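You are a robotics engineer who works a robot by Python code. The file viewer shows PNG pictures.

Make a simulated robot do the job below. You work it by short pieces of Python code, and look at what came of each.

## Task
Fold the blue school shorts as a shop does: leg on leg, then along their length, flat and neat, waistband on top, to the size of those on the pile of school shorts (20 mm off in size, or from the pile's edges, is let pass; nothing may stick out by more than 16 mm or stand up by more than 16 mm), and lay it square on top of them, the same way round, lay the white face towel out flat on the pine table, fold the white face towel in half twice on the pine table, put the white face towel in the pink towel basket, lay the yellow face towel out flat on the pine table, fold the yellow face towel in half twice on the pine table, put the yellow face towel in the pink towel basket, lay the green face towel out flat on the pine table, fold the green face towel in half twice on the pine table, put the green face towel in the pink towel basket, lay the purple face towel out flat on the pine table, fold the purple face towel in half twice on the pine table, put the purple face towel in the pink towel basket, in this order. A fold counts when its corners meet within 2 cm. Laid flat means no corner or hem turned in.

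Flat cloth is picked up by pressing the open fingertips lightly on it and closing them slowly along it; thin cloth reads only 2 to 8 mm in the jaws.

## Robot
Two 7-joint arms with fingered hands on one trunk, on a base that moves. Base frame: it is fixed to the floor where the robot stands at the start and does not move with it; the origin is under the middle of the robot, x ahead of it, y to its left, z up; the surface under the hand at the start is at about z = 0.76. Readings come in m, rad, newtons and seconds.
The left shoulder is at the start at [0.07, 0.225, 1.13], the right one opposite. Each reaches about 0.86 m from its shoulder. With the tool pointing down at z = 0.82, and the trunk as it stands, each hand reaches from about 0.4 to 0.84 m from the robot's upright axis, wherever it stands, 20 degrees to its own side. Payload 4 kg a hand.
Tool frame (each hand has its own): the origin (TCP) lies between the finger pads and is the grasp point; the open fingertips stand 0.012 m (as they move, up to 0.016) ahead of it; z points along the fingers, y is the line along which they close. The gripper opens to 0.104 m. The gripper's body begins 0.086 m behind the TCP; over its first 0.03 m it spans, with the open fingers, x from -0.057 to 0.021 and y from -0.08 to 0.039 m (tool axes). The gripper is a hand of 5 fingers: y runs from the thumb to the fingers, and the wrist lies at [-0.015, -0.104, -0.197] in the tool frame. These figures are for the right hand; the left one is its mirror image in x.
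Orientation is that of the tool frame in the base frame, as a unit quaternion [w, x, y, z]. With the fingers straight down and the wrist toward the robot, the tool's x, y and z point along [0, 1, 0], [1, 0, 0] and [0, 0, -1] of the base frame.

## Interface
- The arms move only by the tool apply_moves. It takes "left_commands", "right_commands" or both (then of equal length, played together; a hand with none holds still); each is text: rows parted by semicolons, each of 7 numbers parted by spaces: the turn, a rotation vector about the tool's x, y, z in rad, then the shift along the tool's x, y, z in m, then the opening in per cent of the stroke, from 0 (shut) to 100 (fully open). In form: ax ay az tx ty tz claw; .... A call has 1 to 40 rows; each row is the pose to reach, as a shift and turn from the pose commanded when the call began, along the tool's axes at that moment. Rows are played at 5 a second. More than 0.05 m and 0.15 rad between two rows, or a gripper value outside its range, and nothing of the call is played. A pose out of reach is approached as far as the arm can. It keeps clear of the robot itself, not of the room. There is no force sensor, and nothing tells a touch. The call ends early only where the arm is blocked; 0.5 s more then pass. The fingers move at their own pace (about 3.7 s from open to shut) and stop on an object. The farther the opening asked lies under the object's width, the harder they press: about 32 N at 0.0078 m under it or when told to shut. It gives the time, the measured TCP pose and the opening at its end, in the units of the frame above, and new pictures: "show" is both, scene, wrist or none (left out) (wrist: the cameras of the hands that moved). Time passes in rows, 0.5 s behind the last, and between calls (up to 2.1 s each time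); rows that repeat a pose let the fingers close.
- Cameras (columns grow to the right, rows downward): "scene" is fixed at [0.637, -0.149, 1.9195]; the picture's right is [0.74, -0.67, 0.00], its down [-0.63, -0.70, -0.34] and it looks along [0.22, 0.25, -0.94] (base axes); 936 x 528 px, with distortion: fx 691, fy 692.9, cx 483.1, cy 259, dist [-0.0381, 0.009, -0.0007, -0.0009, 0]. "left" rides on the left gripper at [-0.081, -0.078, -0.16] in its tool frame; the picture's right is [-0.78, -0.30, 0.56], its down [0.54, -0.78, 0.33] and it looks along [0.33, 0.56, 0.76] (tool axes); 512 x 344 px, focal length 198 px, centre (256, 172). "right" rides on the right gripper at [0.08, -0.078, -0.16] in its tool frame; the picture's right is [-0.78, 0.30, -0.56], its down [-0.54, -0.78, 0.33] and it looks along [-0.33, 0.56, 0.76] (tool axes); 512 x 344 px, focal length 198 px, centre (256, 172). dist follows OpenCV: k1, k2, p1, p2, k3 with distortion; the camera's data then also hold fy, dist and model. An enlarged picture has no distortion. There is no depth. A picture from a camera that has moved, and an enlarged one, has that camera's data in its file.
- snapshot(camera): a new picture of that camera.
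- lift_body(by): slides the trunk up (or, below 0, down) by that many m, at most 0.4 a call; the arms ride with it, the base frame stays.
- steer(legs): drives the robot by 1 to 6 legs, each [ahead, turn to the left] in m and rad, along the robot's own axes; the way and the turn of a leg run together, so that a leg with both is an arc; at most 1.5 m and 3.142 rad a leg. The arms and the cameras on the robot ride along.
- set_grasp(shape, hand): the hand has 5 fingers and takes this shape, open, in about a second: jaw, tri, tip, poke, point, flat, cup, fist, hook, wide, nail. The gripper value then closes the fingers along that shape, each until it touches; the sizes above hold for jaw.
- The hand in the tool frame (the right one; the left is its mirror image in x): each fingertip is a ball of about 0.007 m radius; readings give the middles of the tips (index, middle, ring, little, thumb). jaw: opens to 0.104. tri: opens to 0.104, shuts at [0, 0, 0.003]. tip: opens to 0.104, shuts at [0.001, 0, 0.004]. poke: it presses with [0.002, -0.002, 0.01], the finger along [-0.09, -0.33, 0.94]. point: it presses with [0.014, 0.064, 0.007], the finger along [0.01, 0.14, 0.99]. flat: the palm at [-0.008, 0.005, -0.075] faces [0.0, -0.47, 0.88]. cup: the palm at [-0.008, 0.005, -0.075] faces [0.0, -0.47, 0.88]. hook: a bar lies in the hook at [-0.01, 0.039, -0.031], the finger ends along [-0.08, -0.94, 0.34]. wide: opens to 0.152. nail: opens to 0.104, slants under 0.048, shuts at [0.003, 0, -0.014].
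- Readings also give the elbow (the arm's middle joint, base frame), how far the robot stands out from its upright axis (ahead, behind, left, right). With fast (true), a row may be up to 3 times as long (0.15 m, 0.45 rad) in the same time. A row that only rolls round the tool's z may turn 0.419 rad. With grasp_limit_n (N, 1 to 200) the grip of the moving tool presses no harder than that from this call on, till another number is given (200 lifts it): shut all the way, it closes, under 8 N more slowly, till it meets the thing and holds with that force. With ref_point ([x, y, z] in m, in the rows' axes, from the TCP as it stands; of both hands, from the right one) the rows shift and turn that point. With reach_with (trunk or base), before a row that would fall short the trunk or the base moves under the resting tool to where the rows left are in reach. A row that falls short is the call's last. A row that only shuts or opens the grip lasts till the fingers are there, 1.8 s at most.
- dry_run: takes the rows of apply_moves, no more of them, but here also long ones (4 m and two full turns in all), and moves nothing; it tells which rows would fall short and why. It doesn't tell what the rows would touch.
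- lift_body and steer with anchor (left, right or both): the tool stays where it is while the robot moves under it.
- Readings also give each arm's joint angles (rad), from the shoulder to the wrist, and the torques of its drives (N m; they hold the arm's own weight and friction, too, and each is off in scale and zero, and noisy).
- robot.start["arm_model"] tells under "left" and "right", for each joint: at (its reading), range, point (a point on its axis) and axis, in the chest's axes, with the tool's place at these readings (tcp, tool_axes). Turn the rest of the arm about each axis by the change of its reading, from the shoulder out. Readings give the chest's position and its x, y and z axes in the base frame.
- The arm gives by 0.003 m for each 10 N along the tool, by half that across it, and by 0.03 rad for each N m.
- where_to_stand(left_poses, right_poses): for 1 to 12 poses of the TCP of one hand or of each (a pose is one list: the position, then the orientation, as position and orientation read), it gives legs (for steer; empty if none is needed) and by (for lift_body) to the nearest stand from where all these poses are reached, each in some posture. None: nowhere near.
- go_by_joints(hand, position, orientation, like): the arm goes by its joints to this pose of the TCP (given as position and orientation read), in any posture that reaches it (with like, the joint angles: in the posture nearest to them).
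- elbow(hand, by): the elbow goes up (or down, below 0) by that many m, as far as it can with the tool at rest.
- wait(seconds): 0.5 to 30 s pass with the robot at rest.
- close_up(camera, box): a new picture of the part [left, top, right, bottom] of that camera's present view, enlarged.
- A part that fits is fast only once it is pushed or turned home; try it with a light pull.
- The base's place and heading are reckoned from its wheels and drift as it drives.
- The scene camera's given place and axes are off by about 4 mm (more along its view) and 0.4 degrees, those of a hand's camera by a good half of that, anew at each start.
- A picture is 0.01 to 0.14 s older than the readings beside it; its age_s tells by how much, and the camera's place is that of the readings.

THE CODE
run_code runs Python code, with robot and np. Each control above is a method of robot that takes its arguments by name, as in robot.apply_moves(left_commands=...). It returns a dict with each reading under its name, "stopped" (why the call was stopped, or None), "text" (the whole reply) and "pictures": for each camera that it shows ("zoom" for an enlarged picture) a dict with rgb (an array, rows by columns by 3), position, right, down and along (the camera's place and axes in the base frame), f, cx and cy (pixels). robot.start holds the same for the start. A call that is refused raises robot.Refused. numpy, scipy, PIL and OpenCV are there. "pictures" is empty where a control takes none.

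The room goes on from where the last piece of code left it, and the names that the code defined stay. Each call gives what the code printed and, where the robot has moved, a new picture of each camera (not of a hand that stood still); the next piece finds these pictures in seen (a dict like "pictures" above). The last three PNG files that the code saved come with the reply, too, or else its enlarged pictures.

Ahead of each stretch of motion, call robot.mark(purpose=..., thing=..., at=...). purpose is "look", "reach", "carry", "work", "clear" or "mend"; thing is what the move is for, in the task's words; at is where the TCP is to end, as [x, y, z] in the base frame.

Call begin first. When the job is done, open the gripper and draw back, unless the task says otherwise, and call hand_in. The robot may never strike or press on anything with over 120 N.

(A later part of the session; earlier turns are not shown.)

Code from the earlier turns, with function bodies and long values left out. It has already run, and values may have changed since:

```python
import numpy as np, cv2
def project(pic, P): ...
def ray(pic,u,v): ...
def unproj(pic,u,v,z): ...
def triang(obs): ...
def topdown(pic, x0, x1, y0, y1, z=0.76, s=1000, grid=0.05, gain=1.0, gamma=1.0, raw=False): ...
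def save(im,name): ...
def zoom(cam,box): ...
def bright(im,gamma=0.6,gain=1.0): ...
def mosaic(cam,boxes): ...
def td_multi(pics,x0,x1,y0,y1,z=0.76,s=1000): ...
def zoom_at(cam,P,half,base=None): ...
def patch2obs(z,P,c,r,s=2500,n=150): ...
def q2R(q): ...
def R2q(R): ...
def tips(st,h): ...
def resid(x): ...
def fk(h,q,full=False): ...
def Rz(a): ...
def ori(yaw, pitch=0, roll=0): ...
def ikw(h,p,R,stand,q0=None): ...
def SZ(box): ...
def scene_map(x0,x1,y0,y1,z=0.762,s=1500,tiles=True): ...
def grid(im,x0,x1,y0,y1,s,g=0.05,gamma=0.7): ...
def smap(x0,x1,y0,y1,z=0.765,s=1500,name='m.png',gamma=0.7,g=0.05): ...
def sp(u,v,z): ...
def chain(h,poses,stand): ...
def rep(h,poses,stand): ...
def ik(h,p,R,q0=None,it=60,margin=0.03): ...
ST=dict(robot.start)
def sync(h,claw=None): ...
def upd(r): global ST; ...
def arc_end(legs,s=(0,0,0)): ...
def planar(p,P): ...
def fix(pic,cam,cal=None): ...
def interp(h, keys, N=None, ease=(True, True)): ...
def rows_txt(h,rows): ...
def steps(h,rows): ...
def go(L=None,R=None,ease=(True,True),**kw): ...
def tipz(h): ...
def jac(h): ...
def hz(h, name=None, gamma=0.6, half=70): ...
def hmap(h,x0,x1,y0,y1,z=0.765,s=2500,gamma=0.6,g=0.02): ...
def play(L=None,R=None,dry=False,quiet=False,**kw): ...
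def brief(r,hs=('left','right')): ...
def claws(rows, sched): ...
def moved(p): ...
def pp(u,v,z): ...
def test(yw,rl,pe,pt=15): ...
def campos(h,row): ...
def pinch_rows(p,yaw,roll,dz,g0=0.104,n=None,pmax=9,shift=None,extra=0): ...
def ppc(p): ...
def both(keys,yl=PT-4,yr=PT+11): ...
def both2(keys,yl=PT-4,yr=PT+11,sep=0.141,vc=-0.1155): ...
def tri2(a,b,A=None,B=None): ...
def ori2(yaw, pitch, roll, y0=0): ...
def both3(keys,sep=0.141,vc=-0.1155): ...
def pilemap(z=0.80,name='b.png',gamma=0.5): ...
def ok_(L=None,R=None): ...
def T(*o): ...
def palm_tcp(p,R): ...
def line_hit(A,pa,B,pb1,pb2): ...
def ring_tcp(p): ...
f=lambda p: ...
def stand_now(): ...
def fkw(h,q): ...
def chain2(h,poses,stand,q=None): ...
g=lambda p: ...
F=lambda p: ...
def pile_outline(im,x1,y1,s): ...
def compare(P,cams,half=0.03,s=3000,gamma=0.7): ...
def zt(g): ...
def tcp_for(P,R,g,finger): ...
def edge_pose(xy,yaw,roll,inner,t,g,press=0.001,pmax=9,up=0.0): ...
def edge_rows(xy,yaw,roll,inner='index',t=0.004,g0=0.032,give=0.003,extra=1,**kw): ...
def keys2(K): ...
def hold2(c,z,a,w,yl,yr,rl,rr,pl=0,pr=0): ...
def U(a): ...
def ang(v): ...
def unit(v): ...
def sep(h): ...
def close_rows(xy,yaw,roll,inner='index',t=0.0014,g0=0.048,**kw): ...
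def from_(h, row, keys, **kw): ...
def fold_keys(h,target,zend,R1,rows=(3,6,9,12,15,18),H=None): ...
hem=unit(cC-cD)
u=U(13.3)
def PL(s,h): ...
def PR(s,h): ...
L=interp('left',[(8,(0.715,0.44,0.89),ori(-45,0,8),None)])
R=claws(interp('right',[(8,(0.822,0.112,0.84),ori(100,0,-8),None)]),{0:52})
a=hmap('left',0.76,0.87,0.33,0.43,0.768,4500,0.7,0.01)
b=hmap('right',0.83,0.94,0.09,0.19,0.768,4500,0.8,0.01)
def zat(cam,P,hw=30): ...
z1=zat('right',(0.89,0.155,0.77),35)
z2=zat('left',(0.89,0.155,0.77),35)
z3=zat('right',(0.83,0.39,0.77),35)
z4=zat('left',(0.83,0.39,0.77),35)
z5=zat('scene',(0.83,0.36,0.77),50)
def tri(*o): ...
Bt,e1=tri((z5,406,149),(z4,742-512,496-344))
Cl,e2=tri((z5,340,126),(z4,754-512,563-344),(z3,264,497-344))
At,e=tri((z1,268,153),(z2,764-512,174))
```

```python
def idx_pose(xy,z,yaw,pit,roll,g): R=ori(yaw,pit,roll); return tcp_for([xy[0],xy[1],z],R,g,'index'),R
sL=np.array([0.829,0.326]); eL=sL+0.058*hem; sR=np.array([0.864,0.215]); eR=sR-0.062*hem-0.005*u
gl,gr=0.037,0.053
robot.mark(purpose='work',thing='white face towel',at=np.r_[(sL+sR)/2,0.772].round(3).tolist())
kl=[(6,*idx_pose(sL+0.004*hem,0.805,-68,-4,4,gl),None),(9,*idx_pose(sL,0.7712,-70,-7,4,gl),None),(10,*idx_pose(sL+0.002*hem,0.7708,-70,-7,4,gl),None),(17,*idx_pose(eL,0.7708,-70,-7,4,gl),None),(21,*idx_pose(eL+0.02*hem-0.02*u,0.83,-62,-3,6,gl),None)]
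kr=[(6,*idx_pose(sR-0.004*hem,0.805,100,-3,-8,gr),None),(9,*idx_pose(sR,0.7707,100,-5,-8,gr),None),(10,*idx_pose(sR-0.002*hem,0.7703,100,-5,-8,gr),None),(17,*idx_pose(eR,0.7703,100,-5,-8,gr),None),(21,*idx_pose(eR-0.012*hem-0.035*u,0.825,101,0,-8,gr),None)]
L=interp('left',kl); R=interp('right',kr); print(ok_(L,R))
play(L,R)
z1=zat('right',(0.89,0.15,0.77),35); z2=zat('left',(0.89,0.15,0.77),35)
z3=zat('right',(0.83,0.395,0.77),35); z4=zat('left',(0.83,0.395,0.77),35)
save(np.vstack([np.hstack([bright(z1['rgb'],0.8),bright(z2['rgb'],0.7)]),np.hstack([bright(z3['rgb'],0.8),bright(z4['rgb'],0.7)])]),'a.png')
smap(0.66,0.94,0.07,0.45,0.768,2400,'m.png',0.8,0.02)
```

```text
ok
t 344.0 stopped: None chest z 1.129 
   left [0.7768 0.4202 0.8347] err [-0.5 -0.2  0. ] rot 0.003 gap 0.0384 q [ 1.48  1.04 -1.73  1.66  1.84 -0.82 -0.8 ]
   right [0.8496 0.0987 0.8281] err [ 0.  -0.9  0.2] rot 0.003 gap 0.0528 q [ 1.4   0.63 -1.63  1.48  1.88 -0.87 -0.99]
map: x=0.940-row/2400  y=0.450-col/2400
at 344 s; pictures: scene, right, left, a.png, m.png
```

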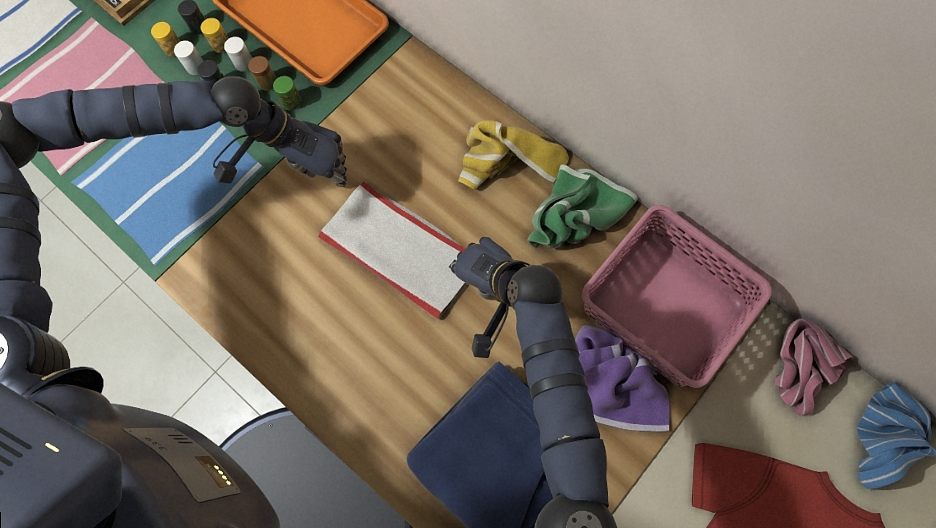

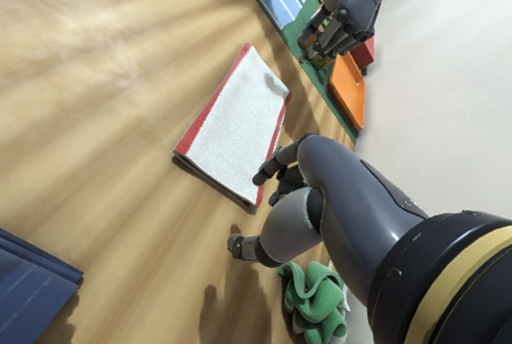

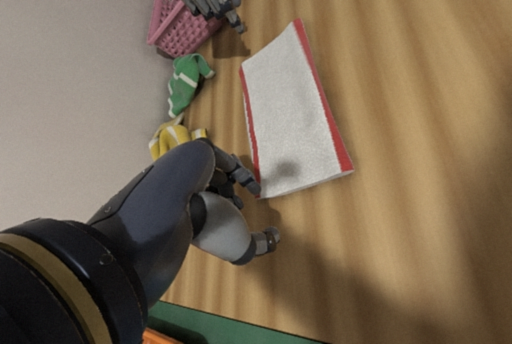

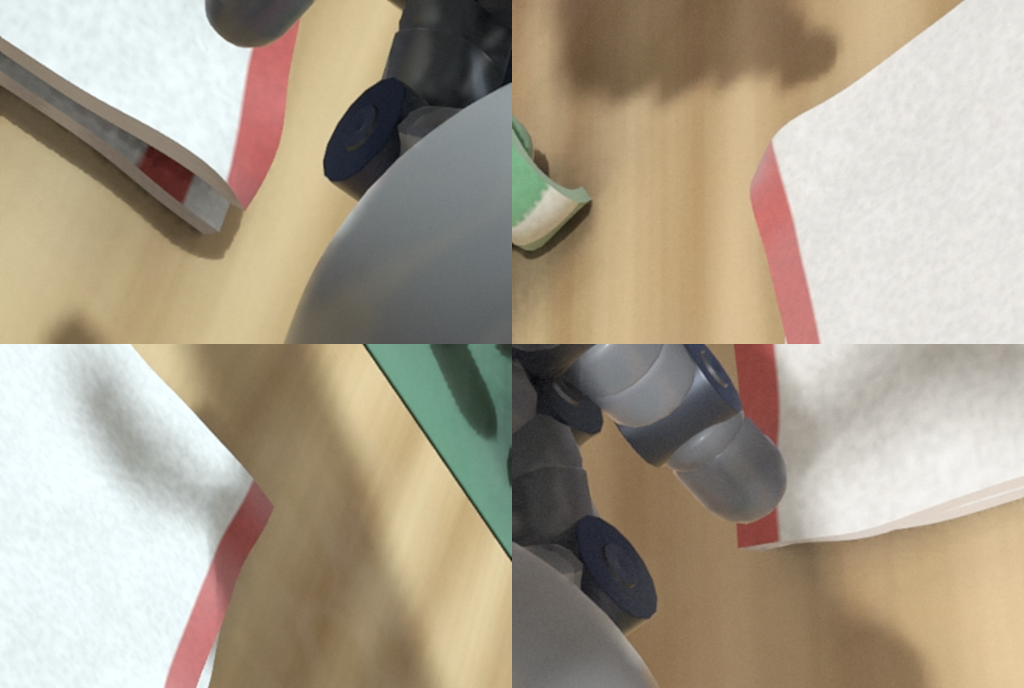

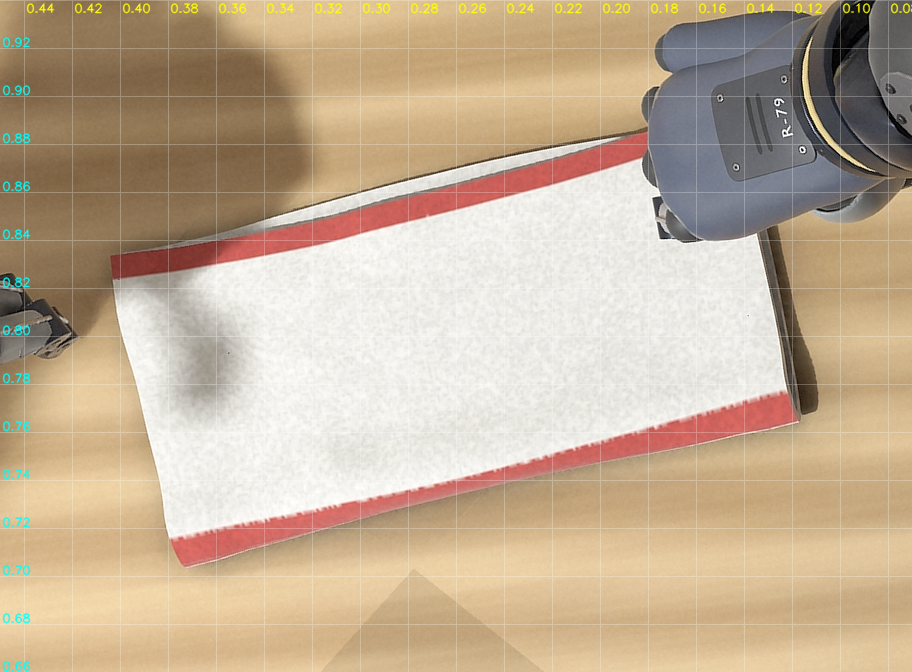

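```python
MR=np.array([0.829,0.1275]); ML=np.array([0.768,0.386]); d2=unit(ML-MR); y2=ang(d2); print(y2,np.linalg.norm(ML-MR))
i2=MR+0.047*d2
p0,R0_=edge_pose(i2,y2,-8,'index',0.002,0.050,up=0.0004)
def P2(s,h): return np.r_[ML+s*d2,0.765+h]
cl=close_rows(i2,y2,-8,t=0.002,g0=0.050,up=0.0004)
R=claws(interp('right',[(4,p0+[0,0,0.028],R0_,None),(8,p0,R0_,None)]),{0:48})
L=interp('left',[(8,(0.675,0.485,0.88),ori(-45,0,8),None)])
for pit,rol in ((-25,-12),(-25,-20),(-15,-20)):
    fk_=[(3,P2(-0.203,0.042),ori(y2,5,-8),None),(6,P2(-0.170,0.080),ori(y2,0,-8),None),(9,P2(-0.135,0.104),ori(y2,pit*0.3,rol),None),(12,P2(-0.102,0.076),ori(y2,pit*0.7,rol),None),(15,P2(-0.075,0.051),ori(y2,pit,rol),None),(17,P2(-0.058,0.045),None,None)]
    F=from_('right',cl[-1],fk_+[(19,P2(-0.04,0.045),None,None)])
    res=ok_(L,R+cl+F); print(pit,rol,res)
    if res=='ok': break
robot.mark(purpose='reach',thing='white face towel',at=p0.round(3).tolist())
play(L,R); tipz('right'); save(hz('right',gamma=0.7,half=60),'a.png')
```

```text
103.27757657457546 0.265599792921606
-25 -12 ok
t 346.1 stopped: None chest z 1.1293 
   left [0.6739 0.4846 0.8801] err [-1.1 -0.4  0.1] rot 0.002 gap 0.0384 q [ 1.54  1.5  -1.71  2.06  1.66 -0.78 -0.5 ]
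   right [0.8252 0.141  0.7746] err [-0.4  0.5  3.1] rot 0.007 gap 0.0492 q [ 1.31  0.54 -1.66  1.44  1.84 -0.76 -1.  ]
   right tips [[0.8191, 0.1721, 0.7715], [0.8291, 0.1362, 0.8222], [0.8438, 0.1367, 0.8326], [0.8329, 0.1088, 0.7713]]
at 346 s; pictures: scene, right, left, a.png
```

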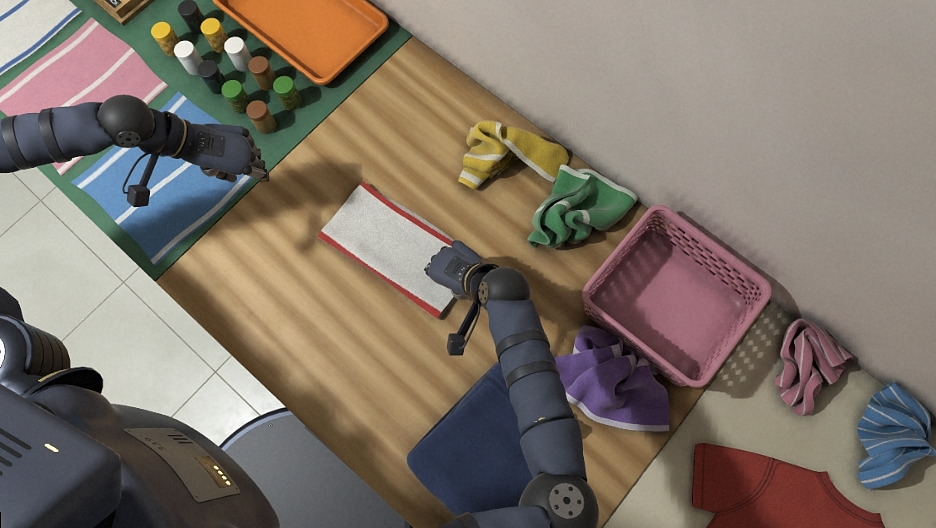

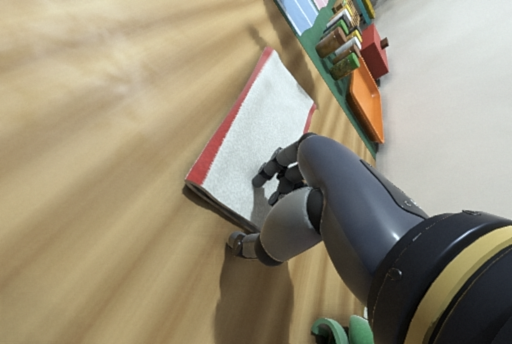

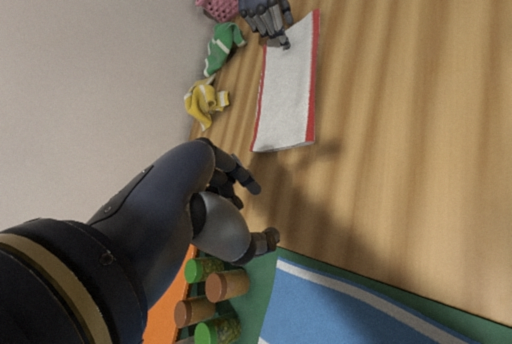

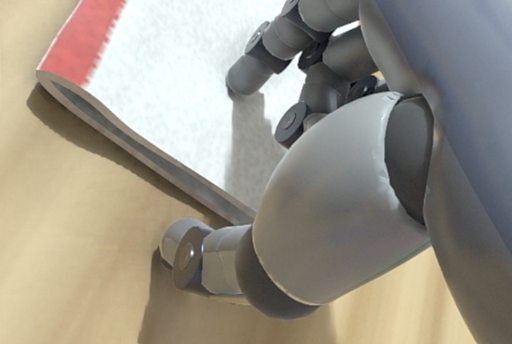

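```python
pp_,RR_=edge_pose(i2,y2,-8,'index',0.0031,0.050,up=0.0001)
play(None,[(pp_,RR_,48)]+close_rows(i2,y2,-8,t=0.0031,g0=0.050,up=0.0001)); print(sep('right')); tipz('right')
save(hz('right',gamma=0.7,half=55),'a.png')
z2=zat('left',(0.82,0.17,0.78),45); save(bright(z2['rgb'],0.7),'b.png')
```

```text
t 348.7 stopped: None chest z 1.1293 
   right [0.8204 0.1646 0.7767] err [0.6 0.2 2.6] rot 0.004 gap 0.0000 q [ 1.25  0.51 -1.6   1.41  1.89 -0.75 -1.07]
0.018351294232287815
   right tips [[0.8178, 0.1681, 0.7736], [0.8233, 0.1569, 0.8288], [0.8402, 0.1552, 0.8372], [0.825, 0.1514, 0.7716]]
at 349 s; pictures: scene, right, a.png, b.png
```

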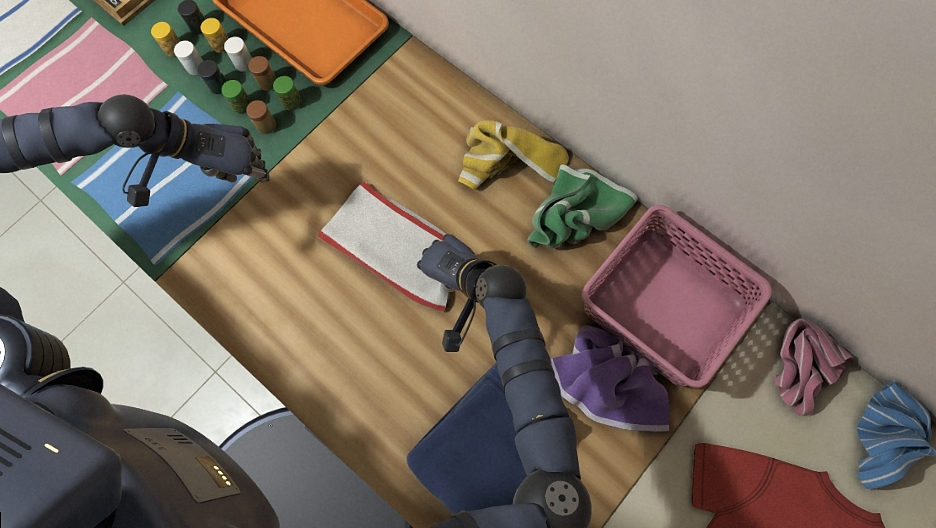

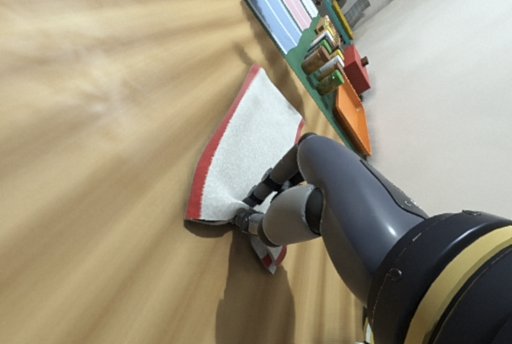

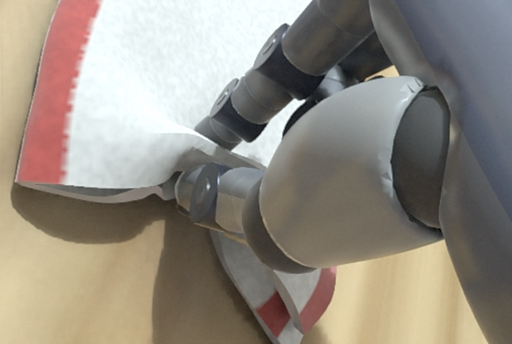

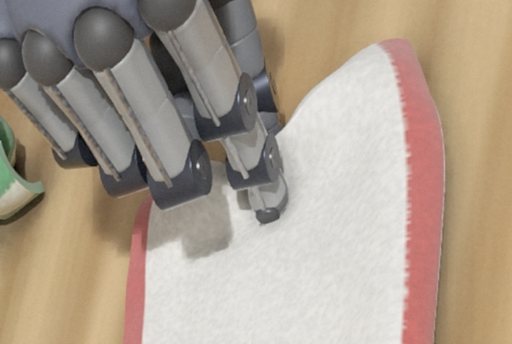

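```python
robot.mark(purpose='work',thing='white face towel',at=P2(-0.058,0.045).round(3).tolist())
F=interp('right',fk_)
play(None,F[:7]); print(sep('right'))
save(hz('right',gamma=0.7,half=75),'a.png')
z2=zat('left',(0.81,0.21,0.81),60); save(bright(z2['rgb'],0.7),'b.png')
z2=zat('scene',(0.81,0.21,0.79),90); save(bright(z2['rgb'],0.8),'c.png')
```

```text
t 350.7 stopped: None chest z 1.1296 
   right [0.8043 0.2319 0.8559] err [-0.1  0.1  0.3] rot 0.001 gap 0.0000 q [ 1.52  0.32 -1.71  1.46  1.76 -0.81 -0.65]
0.01636123467223669
at 353 s; pictures: scene, right, a.png, b.png, c.png
```

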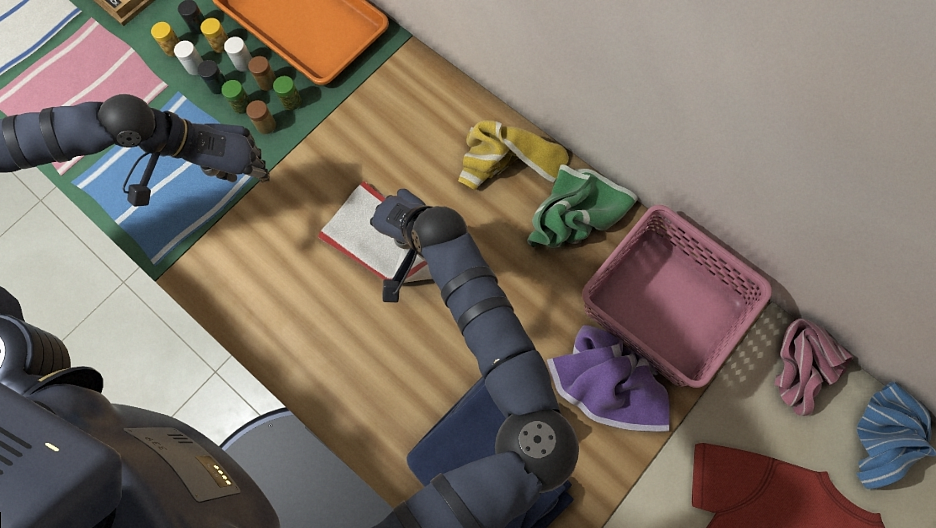

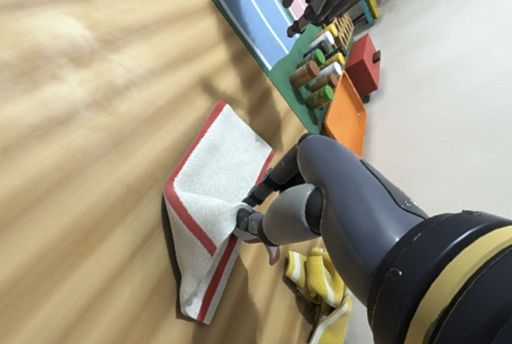

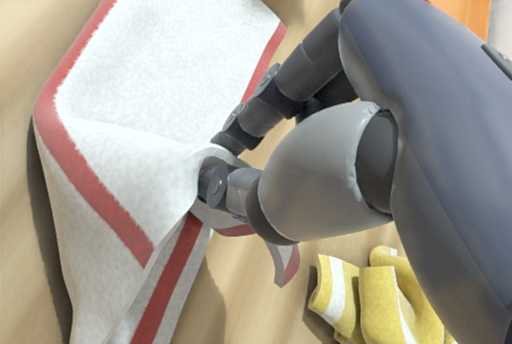

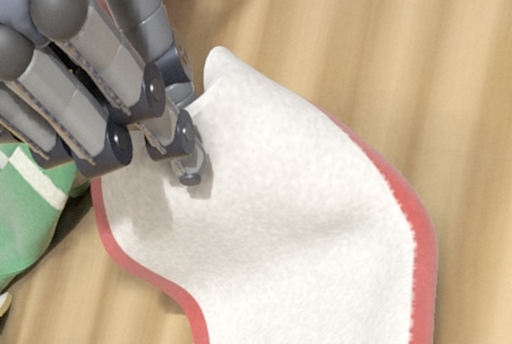

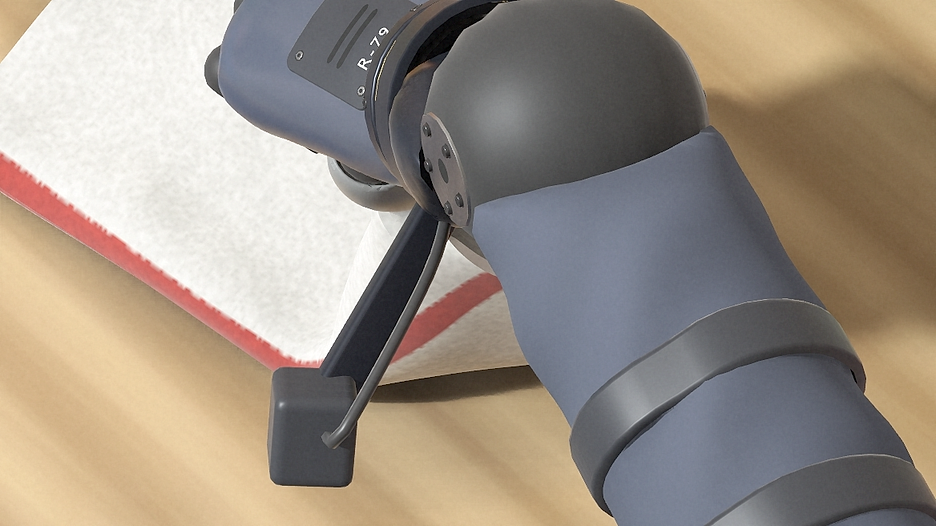

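```python
save(hmap('right',0.68,0.96,0.06,0.44,0.765,2400,0.8,0.02),'a.png')
save(hmap('left',0.68,0.96,0.06,0.44,0.765,2400,0.7,0.02),'b.png')
```

```text
at 359 s; pictures: a.png, b.png
```

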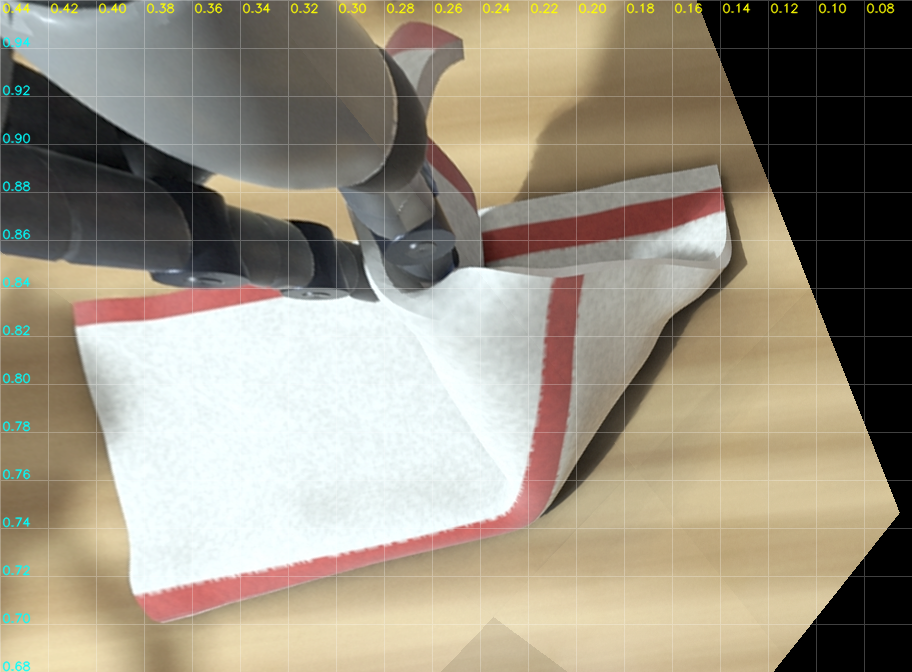

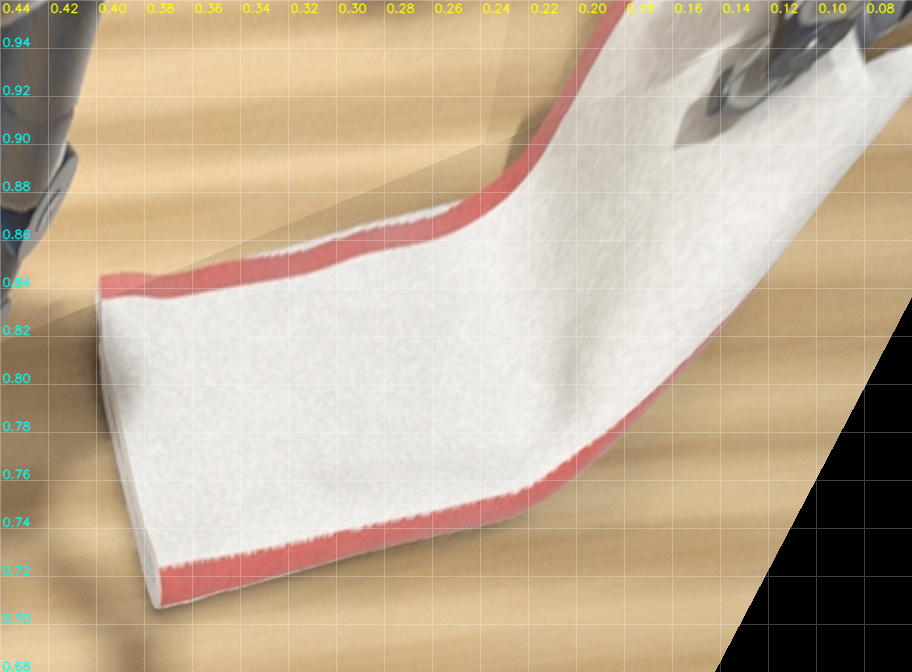

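```python
robot.mark(purpose='mend',thing='white face towel',at=P2(-0.232,0.04).round(3).tolist())
R=interp('right',[(4,P2(-0.195,0.058),ori(y2,5,-8),None),(8,P2(-0.228,0.028),ori(y2,12,-8),None),(10,P2(-0.232,0.026),None,None),(13,P2(-0.236,0.03),None,None),(19,P2(-0.245,0.055),ori(y2,5,-8),None)])
R=[(p-np.r_[0.004*u*min(1,i/8),0],Rm,c) for i,(p,Rm,c) in enumerate(R)]
play(None,claws(R,{9:58}))
save(hmap('right',0.68,0.96,0.06,0.44,0.768,2400,0.8,0.02),'a.png')
save(hz('right',gamma=0.7,half=75),'b.png')
save(hmap('left',0.68,0.96,0.06,0.44,0.768,2400,0.7,0.02),'c.png')
```

```text
t 363.5 stopped: None chest z 1.1296 
   right [0.8207 0.1467 0.8194] err [ 0.3  0.1 -0.6] rot 0.002 gap 0.0610 q [ 1.34  0.58 -1.6   1.51  1.89 -0.8  -0.99]
at 363 s; pictures: scene, right, a.png, b.png, c.png
```

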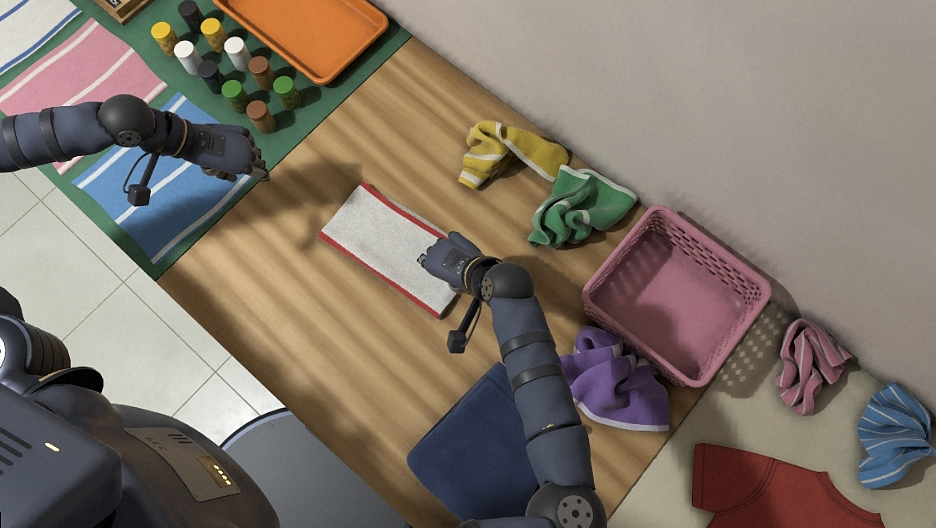

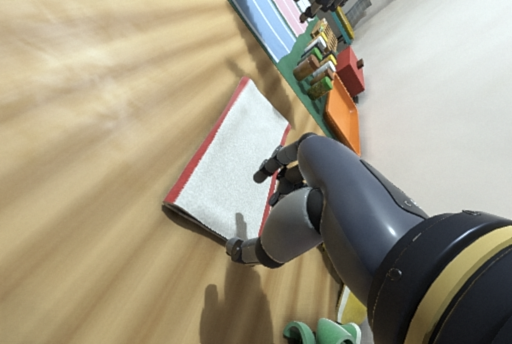

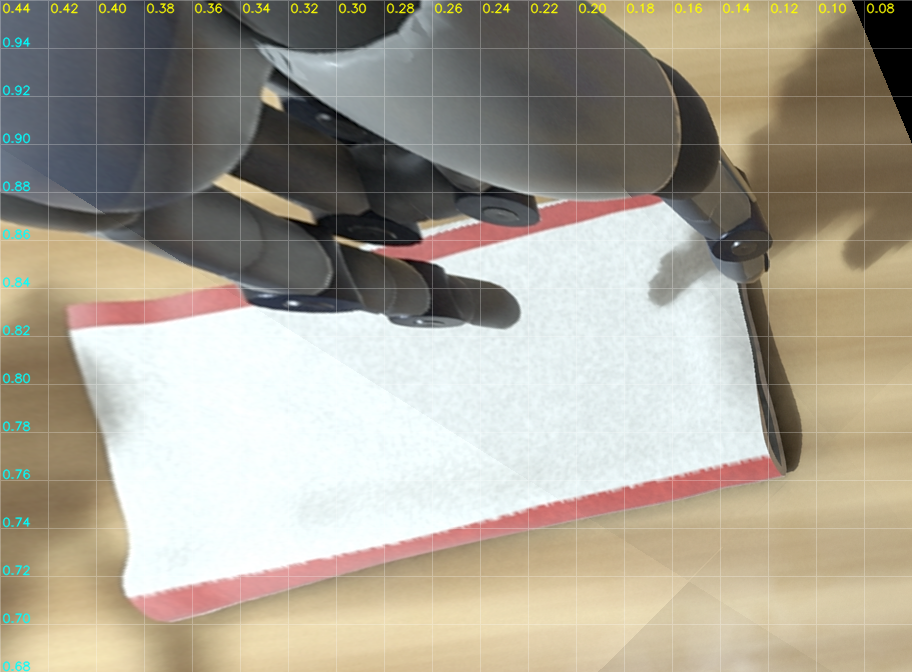

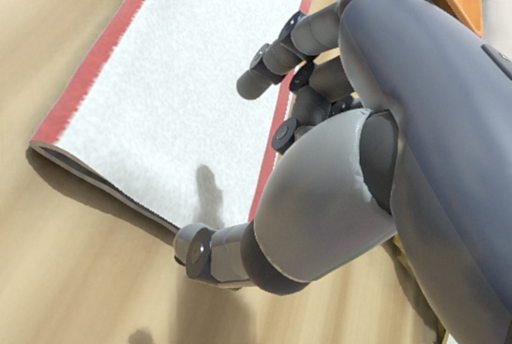

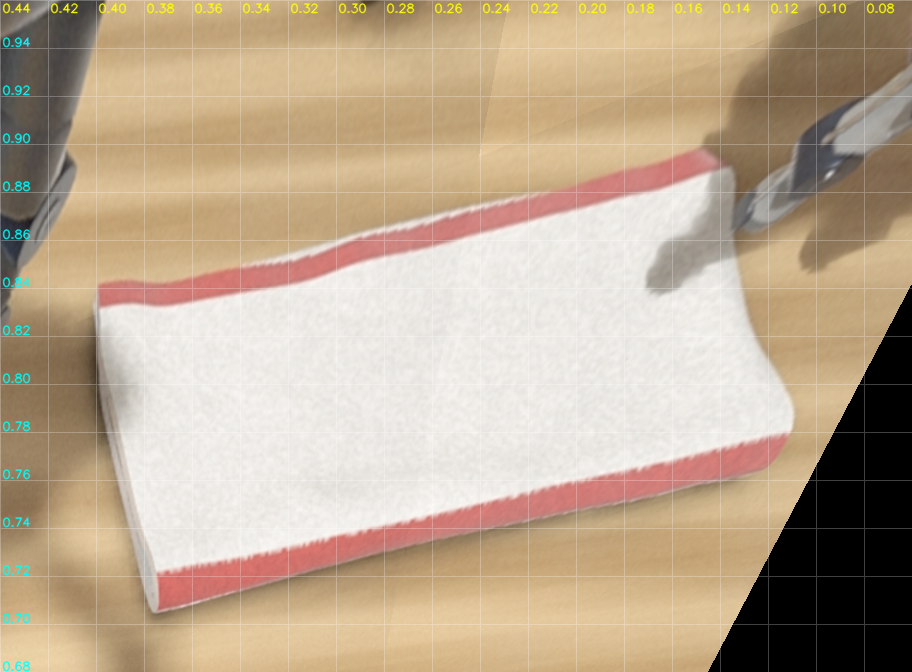

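```python
MR=np.array([0.826,0.1265]); i2=MR+0.056*d2
def close_rows2(xy,yaw,roll,inner='index',dz0=0.0038,dz1=0.005,zlow=0.7668,g0=0.06,give=-0.001,gend=0.003):
    # outer tip kept on the table (commanded height zlow), inner tip dz higher
    n=int(np.ceil(g0/0.0058))+1; out=[]; sg=1 if inner=='index' else -1; d=U(yaw)*sg
    for i in range(0,n+1):
        g=max(gend,g0-0.029*(0.2*i+0.05)) if i else g0; f=1-g/g0; s=g+0.017; dz=dz0+(dz1-dz0)*f
        R=ori(yaw,sg*np.degrees(np.arcsin(dz/s)),roll); P=np.array(xy)-d*give*f
        out.append((tcp_for([P[0],P[1],zlow+dz+0.0008*(i>=n-1)],R,g,inner),R,0))
    return out
cl=close_rows2(i2,y2,-8); p0,R0_=cl[0][:2]
robot.mark(purpose='mend',thing='white face towel',at=p0.round(3).tolist())
R=interp('right',[(3,p0+[0,0,0.02],R0_,None),(6,p0,R0_,None)])
play(None,R); tipz('right'); save(hz('right',gamma=0.7,half=60),'a.png')
```

```text
t 365.1 stopped: None chest z 1.1289 
   right [0.8223 0.1438 0.774 ] err [0.4 0.4 2.5] rot 0.007 gap 0.0610 q [ 1.28  0.55 -1.64  1.45  1.86 -0.75 -1.03]
   right tips [[0.8138, 0.1811, 0.772], [0.8254, 0.1378, 0.8233], [0.8403, 0.1382, 0.833], [0.8315, 0.1063, 0.769]]
at 365 s; pictures: scene, right, a.png
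```

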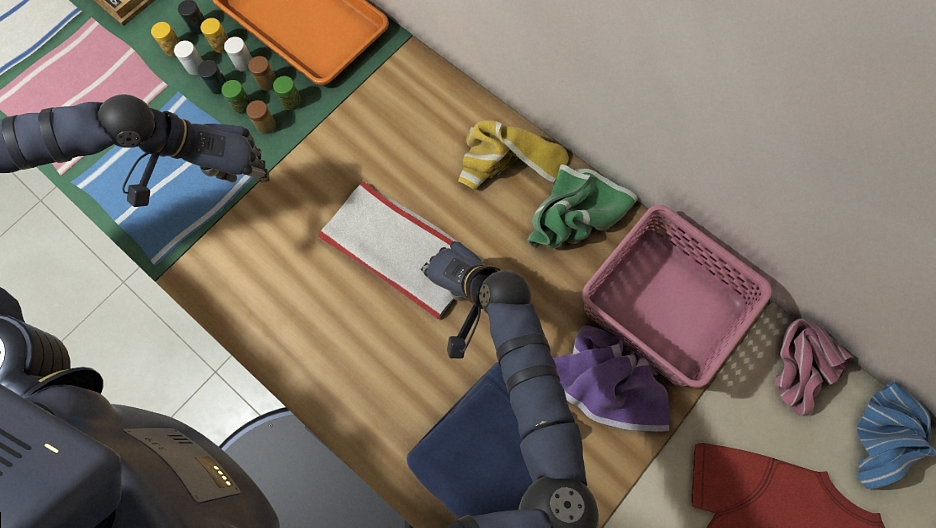

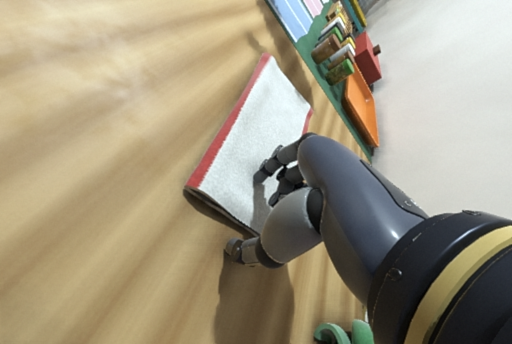

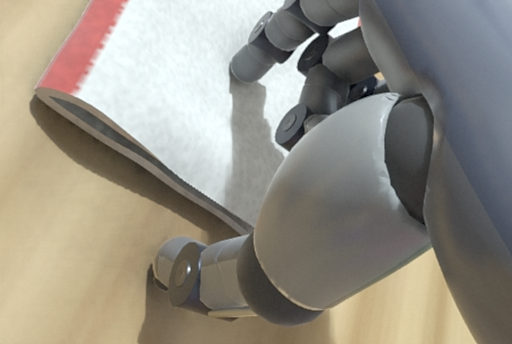

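```python
play(None,cl[1:]); print(sep('right'),ST['right_finger_gap']); tipz('right')
save(hz('right',gamma=0.7,half=55),'a.png'); save(hz('right',gamma=0.6,half=28),'c.png')
z2=zat('left',(0.82,0.17,0.78),45); save(bright(z2['rgb'],0.7),'b.png')
```

```text
t 368.0 stopped: None chest z 1.1292 
   right [0.8163 0.171  0.7775] err [ 1.1 -0.4  3.2] rot 0.008 gap 0.0008 q [ 1.17  0.53 -1.52  1.39  2.03 -0.74 -1.25]
0.024758432906789557 0.0008
   right tips [[0.8139, 0.1801, 0.7747], [0.8218, 0.1564, 0.8247], [0.8371, 0.1554, 0.8337], [0.8215, 0.1571, 0.7698]]
at 368 s; pictures: scene, right, a.png, c.png, b.png
```

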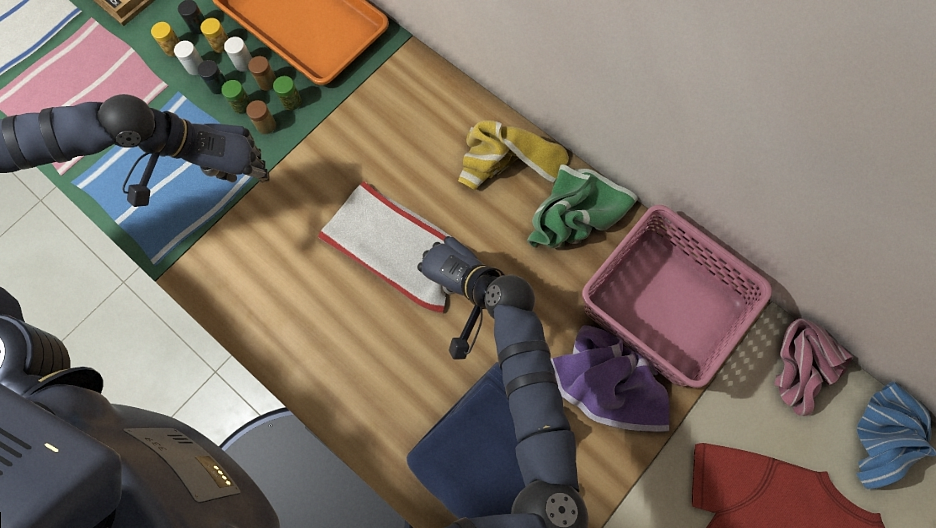

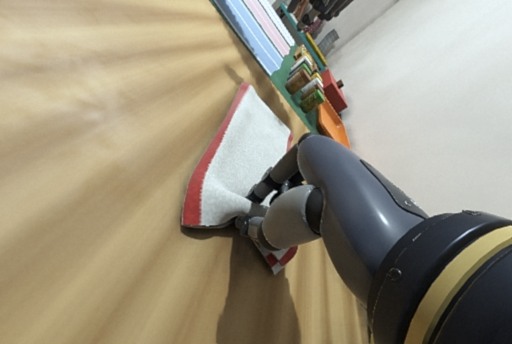

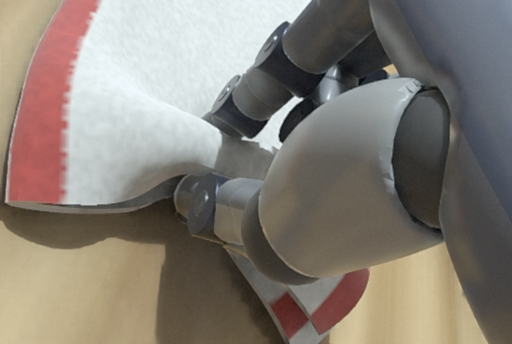

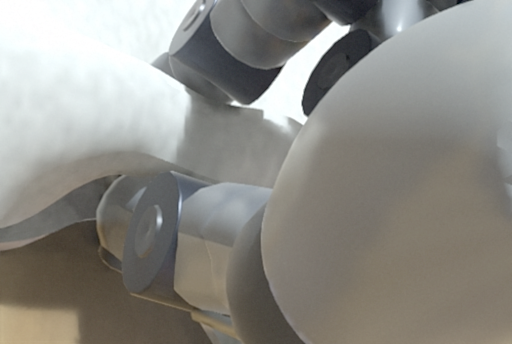

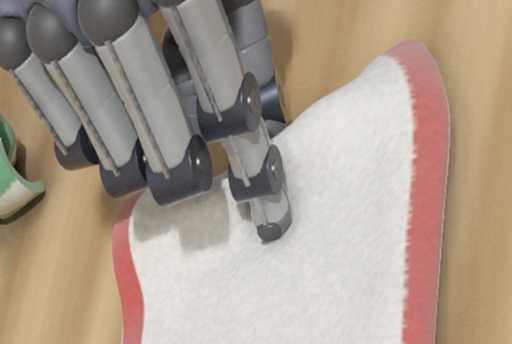

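```python
pit,rol=-25,-12
fk_=[(3,P2(-0.198,0.042),ori(y2,9,-8),None),(6,P2(-0.168,0.073),ori(y2,2,-8),None),(9,P2(-0.138,0.095),ori(y2,pit*0.3,rol),None),(12,P2(-0.108,0.072),ori(y2,pit*0.7,rol),None),(15,P2(-0.085,0.052),ori(y2,pit,rol),None),(17,P2(-0.069,0.046),None,None)]
robot.mark(purpose='work',thing='white face towel',at=P2(-0.069,0.046).round(3).tolist())
F=interp('right',fk_)
play(None,F[:5]); print(sep('right'))
save(hz('right',gamma=0.7,half=95),'a.png')
z2=zat('left',(0.81,0.21,0.81),60); save(bright(z2['rgb'],0.7),'b.png')
```

```text
t 369.8 stopped: None chest z 1.1294 
   right [0.8095 0.2123 0.8282] err [ 0.3 -0.1 -0.3] rot 0.003 gap 0.0000 q [ 1.4   0.41 -1.67  1.45  1.86 -0.75 -0.86]
0.02091960802692058
at 370 s; pictures: scene, right, a.png, b.png
```

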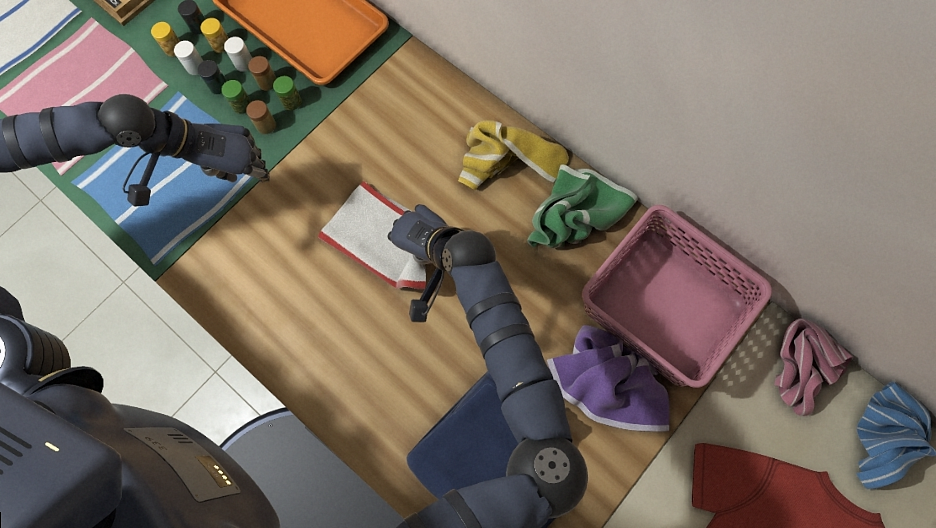

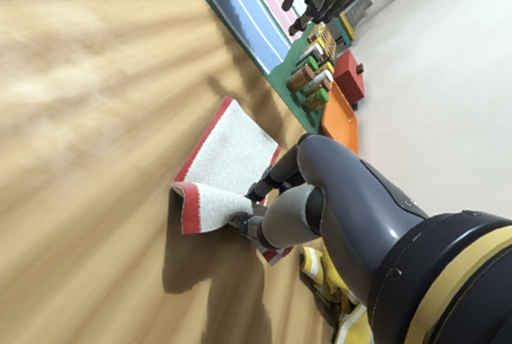

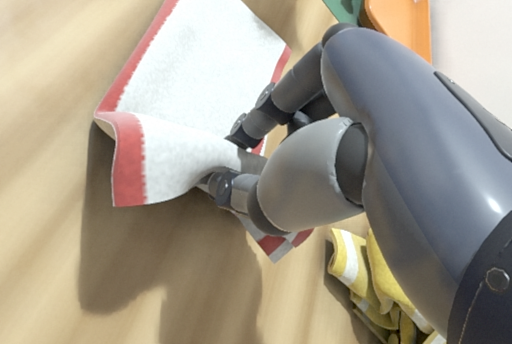

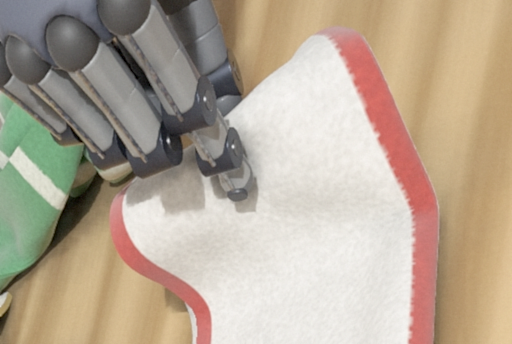

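```python
for pit,rol in ((-55,-15),(-48,-15),(-48,-25),(-40,-15),(-40,-25),(-32,-20)):
    fk2=[(2,P2(-0.160,0.082),ori(y2,-3,-9),None),(5,P2(-0.134,0.097),ori(y2,pit*0.35,(rol-8)/2),None),(8,P2(-0.106,0.076),ori(y2,pit*0.72,rol),None),(11,P2(-0.084,0.056),ori(y2,pit*0.95,rol),None),(13,P2(-0.069,0.049),ori(y2,pit,rol),None)]
    res=ok_(None,interp('right',fk2+[(15,P2(-0.05,0.046),None,None)])); print(pit,rol,res)
    if res=='ok': break
assert res=='ok'
go(None,fk2); print(sep('right'))
save(hz('right',gamma=0.7,half=95),'a.png')
z2=zat('left',(0.79,0.32,0.79),75); save(bright(z2['rgb'],0.7),'b.png')
smap(0.66,0.94,0.18,0.46,0.768,2400,'m.png',0.8,0.02)
```

```text
-55 -15 right hand would fall short: row 10.. (row 10: the arm would meet the robot's body; short by 0.005 m and 0.035 rad; no clear posture reaches the last 
-48 -15 right hand would fall short: row 11.. (row 11: the arm would meet the robot's body; short by 0.003 m and 0.017 rad; no clear posture reaches the last 
-48 -25 right hand would fall short: row 12.. (row 12: the arm would meet the robot's body; short by 0.005 m and 0.017 rad; no clear posture reaches the last 
-40 -15 right hand would fall short: row 14.. (row 14: the arm would meet the robot's body; short by 0.012 m and 0.0 rad; no clear posture reaches the last po
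-40 -25 right hand would fall short: row 15 (row 15: the arm would meet the robot's body; short by 0.005 m and 0.0 rad; the last pose is in reach with the tru
-32 -20 ok
t 373.2 stopped: None chest z 1.1284 
   right [0.7835 0.3189 0.8141] err [-0.3  0.1  0.1] rot 0.005 gap 0.0000 q [ 1.51 -0.23 -1.83  1.12  1.3  -1.14 -0.21]
0.022609290125963705
map: x=0.940-row/2400  y=0.460-col/2400
at 373 s; pictures: scene, right, a.png, b.png, m.png
```

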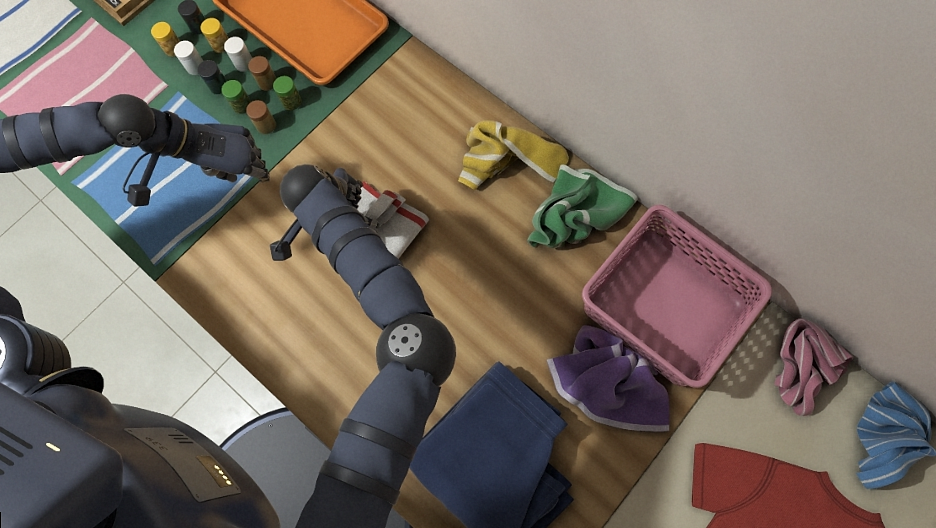

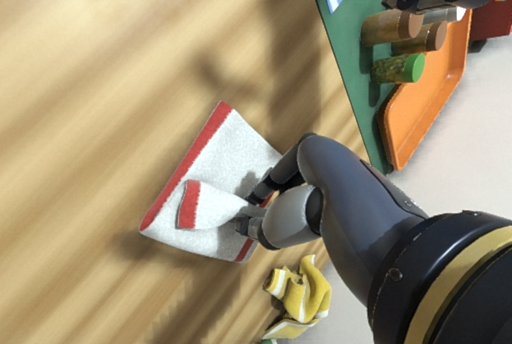

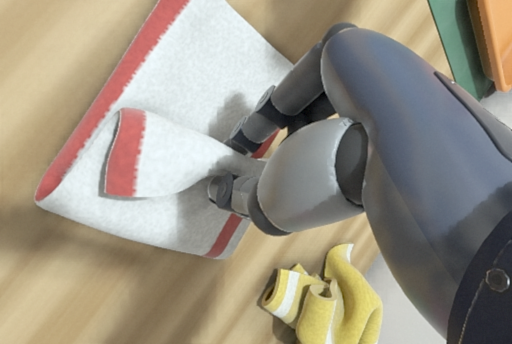

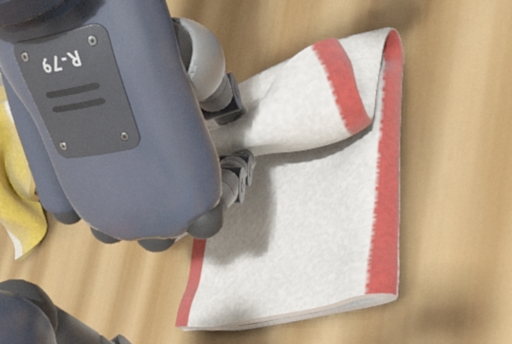

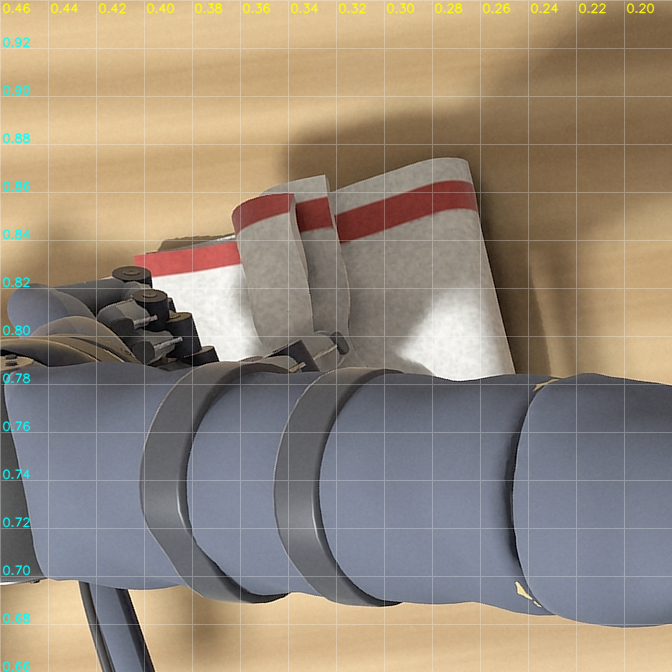

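```python
zr_=fix(zoom('right',[120,120,404,310]),'right'); zl_=zat('left',(0.79,0.32,0.79),75)
save(bright(zr_['rgb'],0.7),'a.png')
save(np.hstack([hmap('right',0.68,0.90,0.20,0.42,0.772,2400,0.8,0.02),hmap('left',0.68,0.90,0.20,0.42,0.772,2400,0.7,0.02)]),'b.png')
```

```text
at 373 s; pictures: a.png, b.png
```

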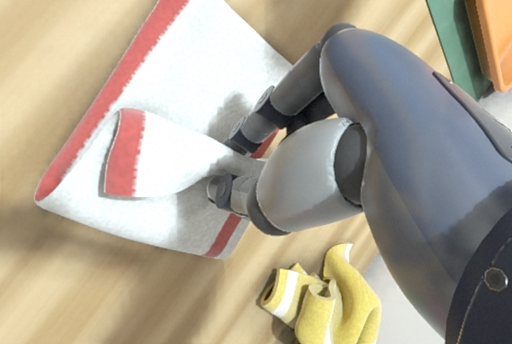

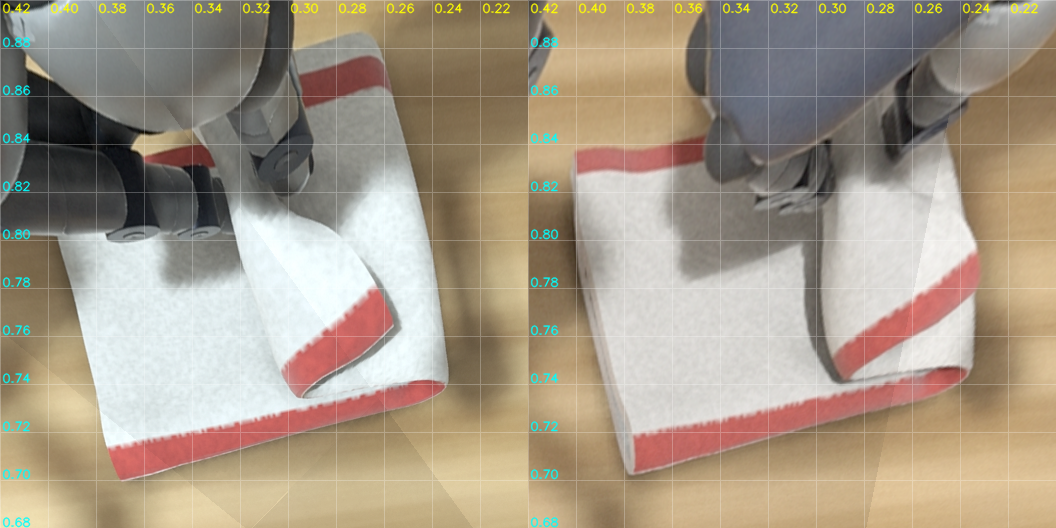

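```python
for pit,rol in ((-32,-20),(-28,-20),(-24,-20),(-20,-20)):
    k=[(4,P2(-0.044,0.047),ori(y2,pit,rol),None)]
    res=ok_(None,interp('right',k+[(6,P2(-0.032,0.047),None,None)])); print(pit,rol,res)
    if res=='ok': break
assert res=='ok'
robot.mark(purpose='work',thing='white face towel',at=P2(-0.044,0.047).round(3).tolist())
go(None,k); print(sep('right'))
save(hz('right',gamma=0.7,half=95),'a.png')
save(np.hstack([hmap('right',0.68,0.90,0.20,0.42,0.772,2400,0.8,0.02),hmap('left',0.68,0.90,0.20,0.42,0.772,2400,0.7,0.02)]),'b.png')
smap(0.66,0.94,0.18,0.46,0.772,2400,'m.png',0.8,0.02)
```

```text
-32 -20 ok
t 374.5 stopped: None chest z 1.1298 
   right [0.7777 0.3433 0.8117] err [-0.4  0.1 -0.3] rot 0.006 gap 0.0000 q [ 1.41 -0.3  -1.71  1.01  1.18 -1.22 -0.26]
0.022609290125963705
map: x=0.940-row/2400  y=0.460-col/2400
at 375 s; pictures: scene, right, a.png, b.png, m.png
```

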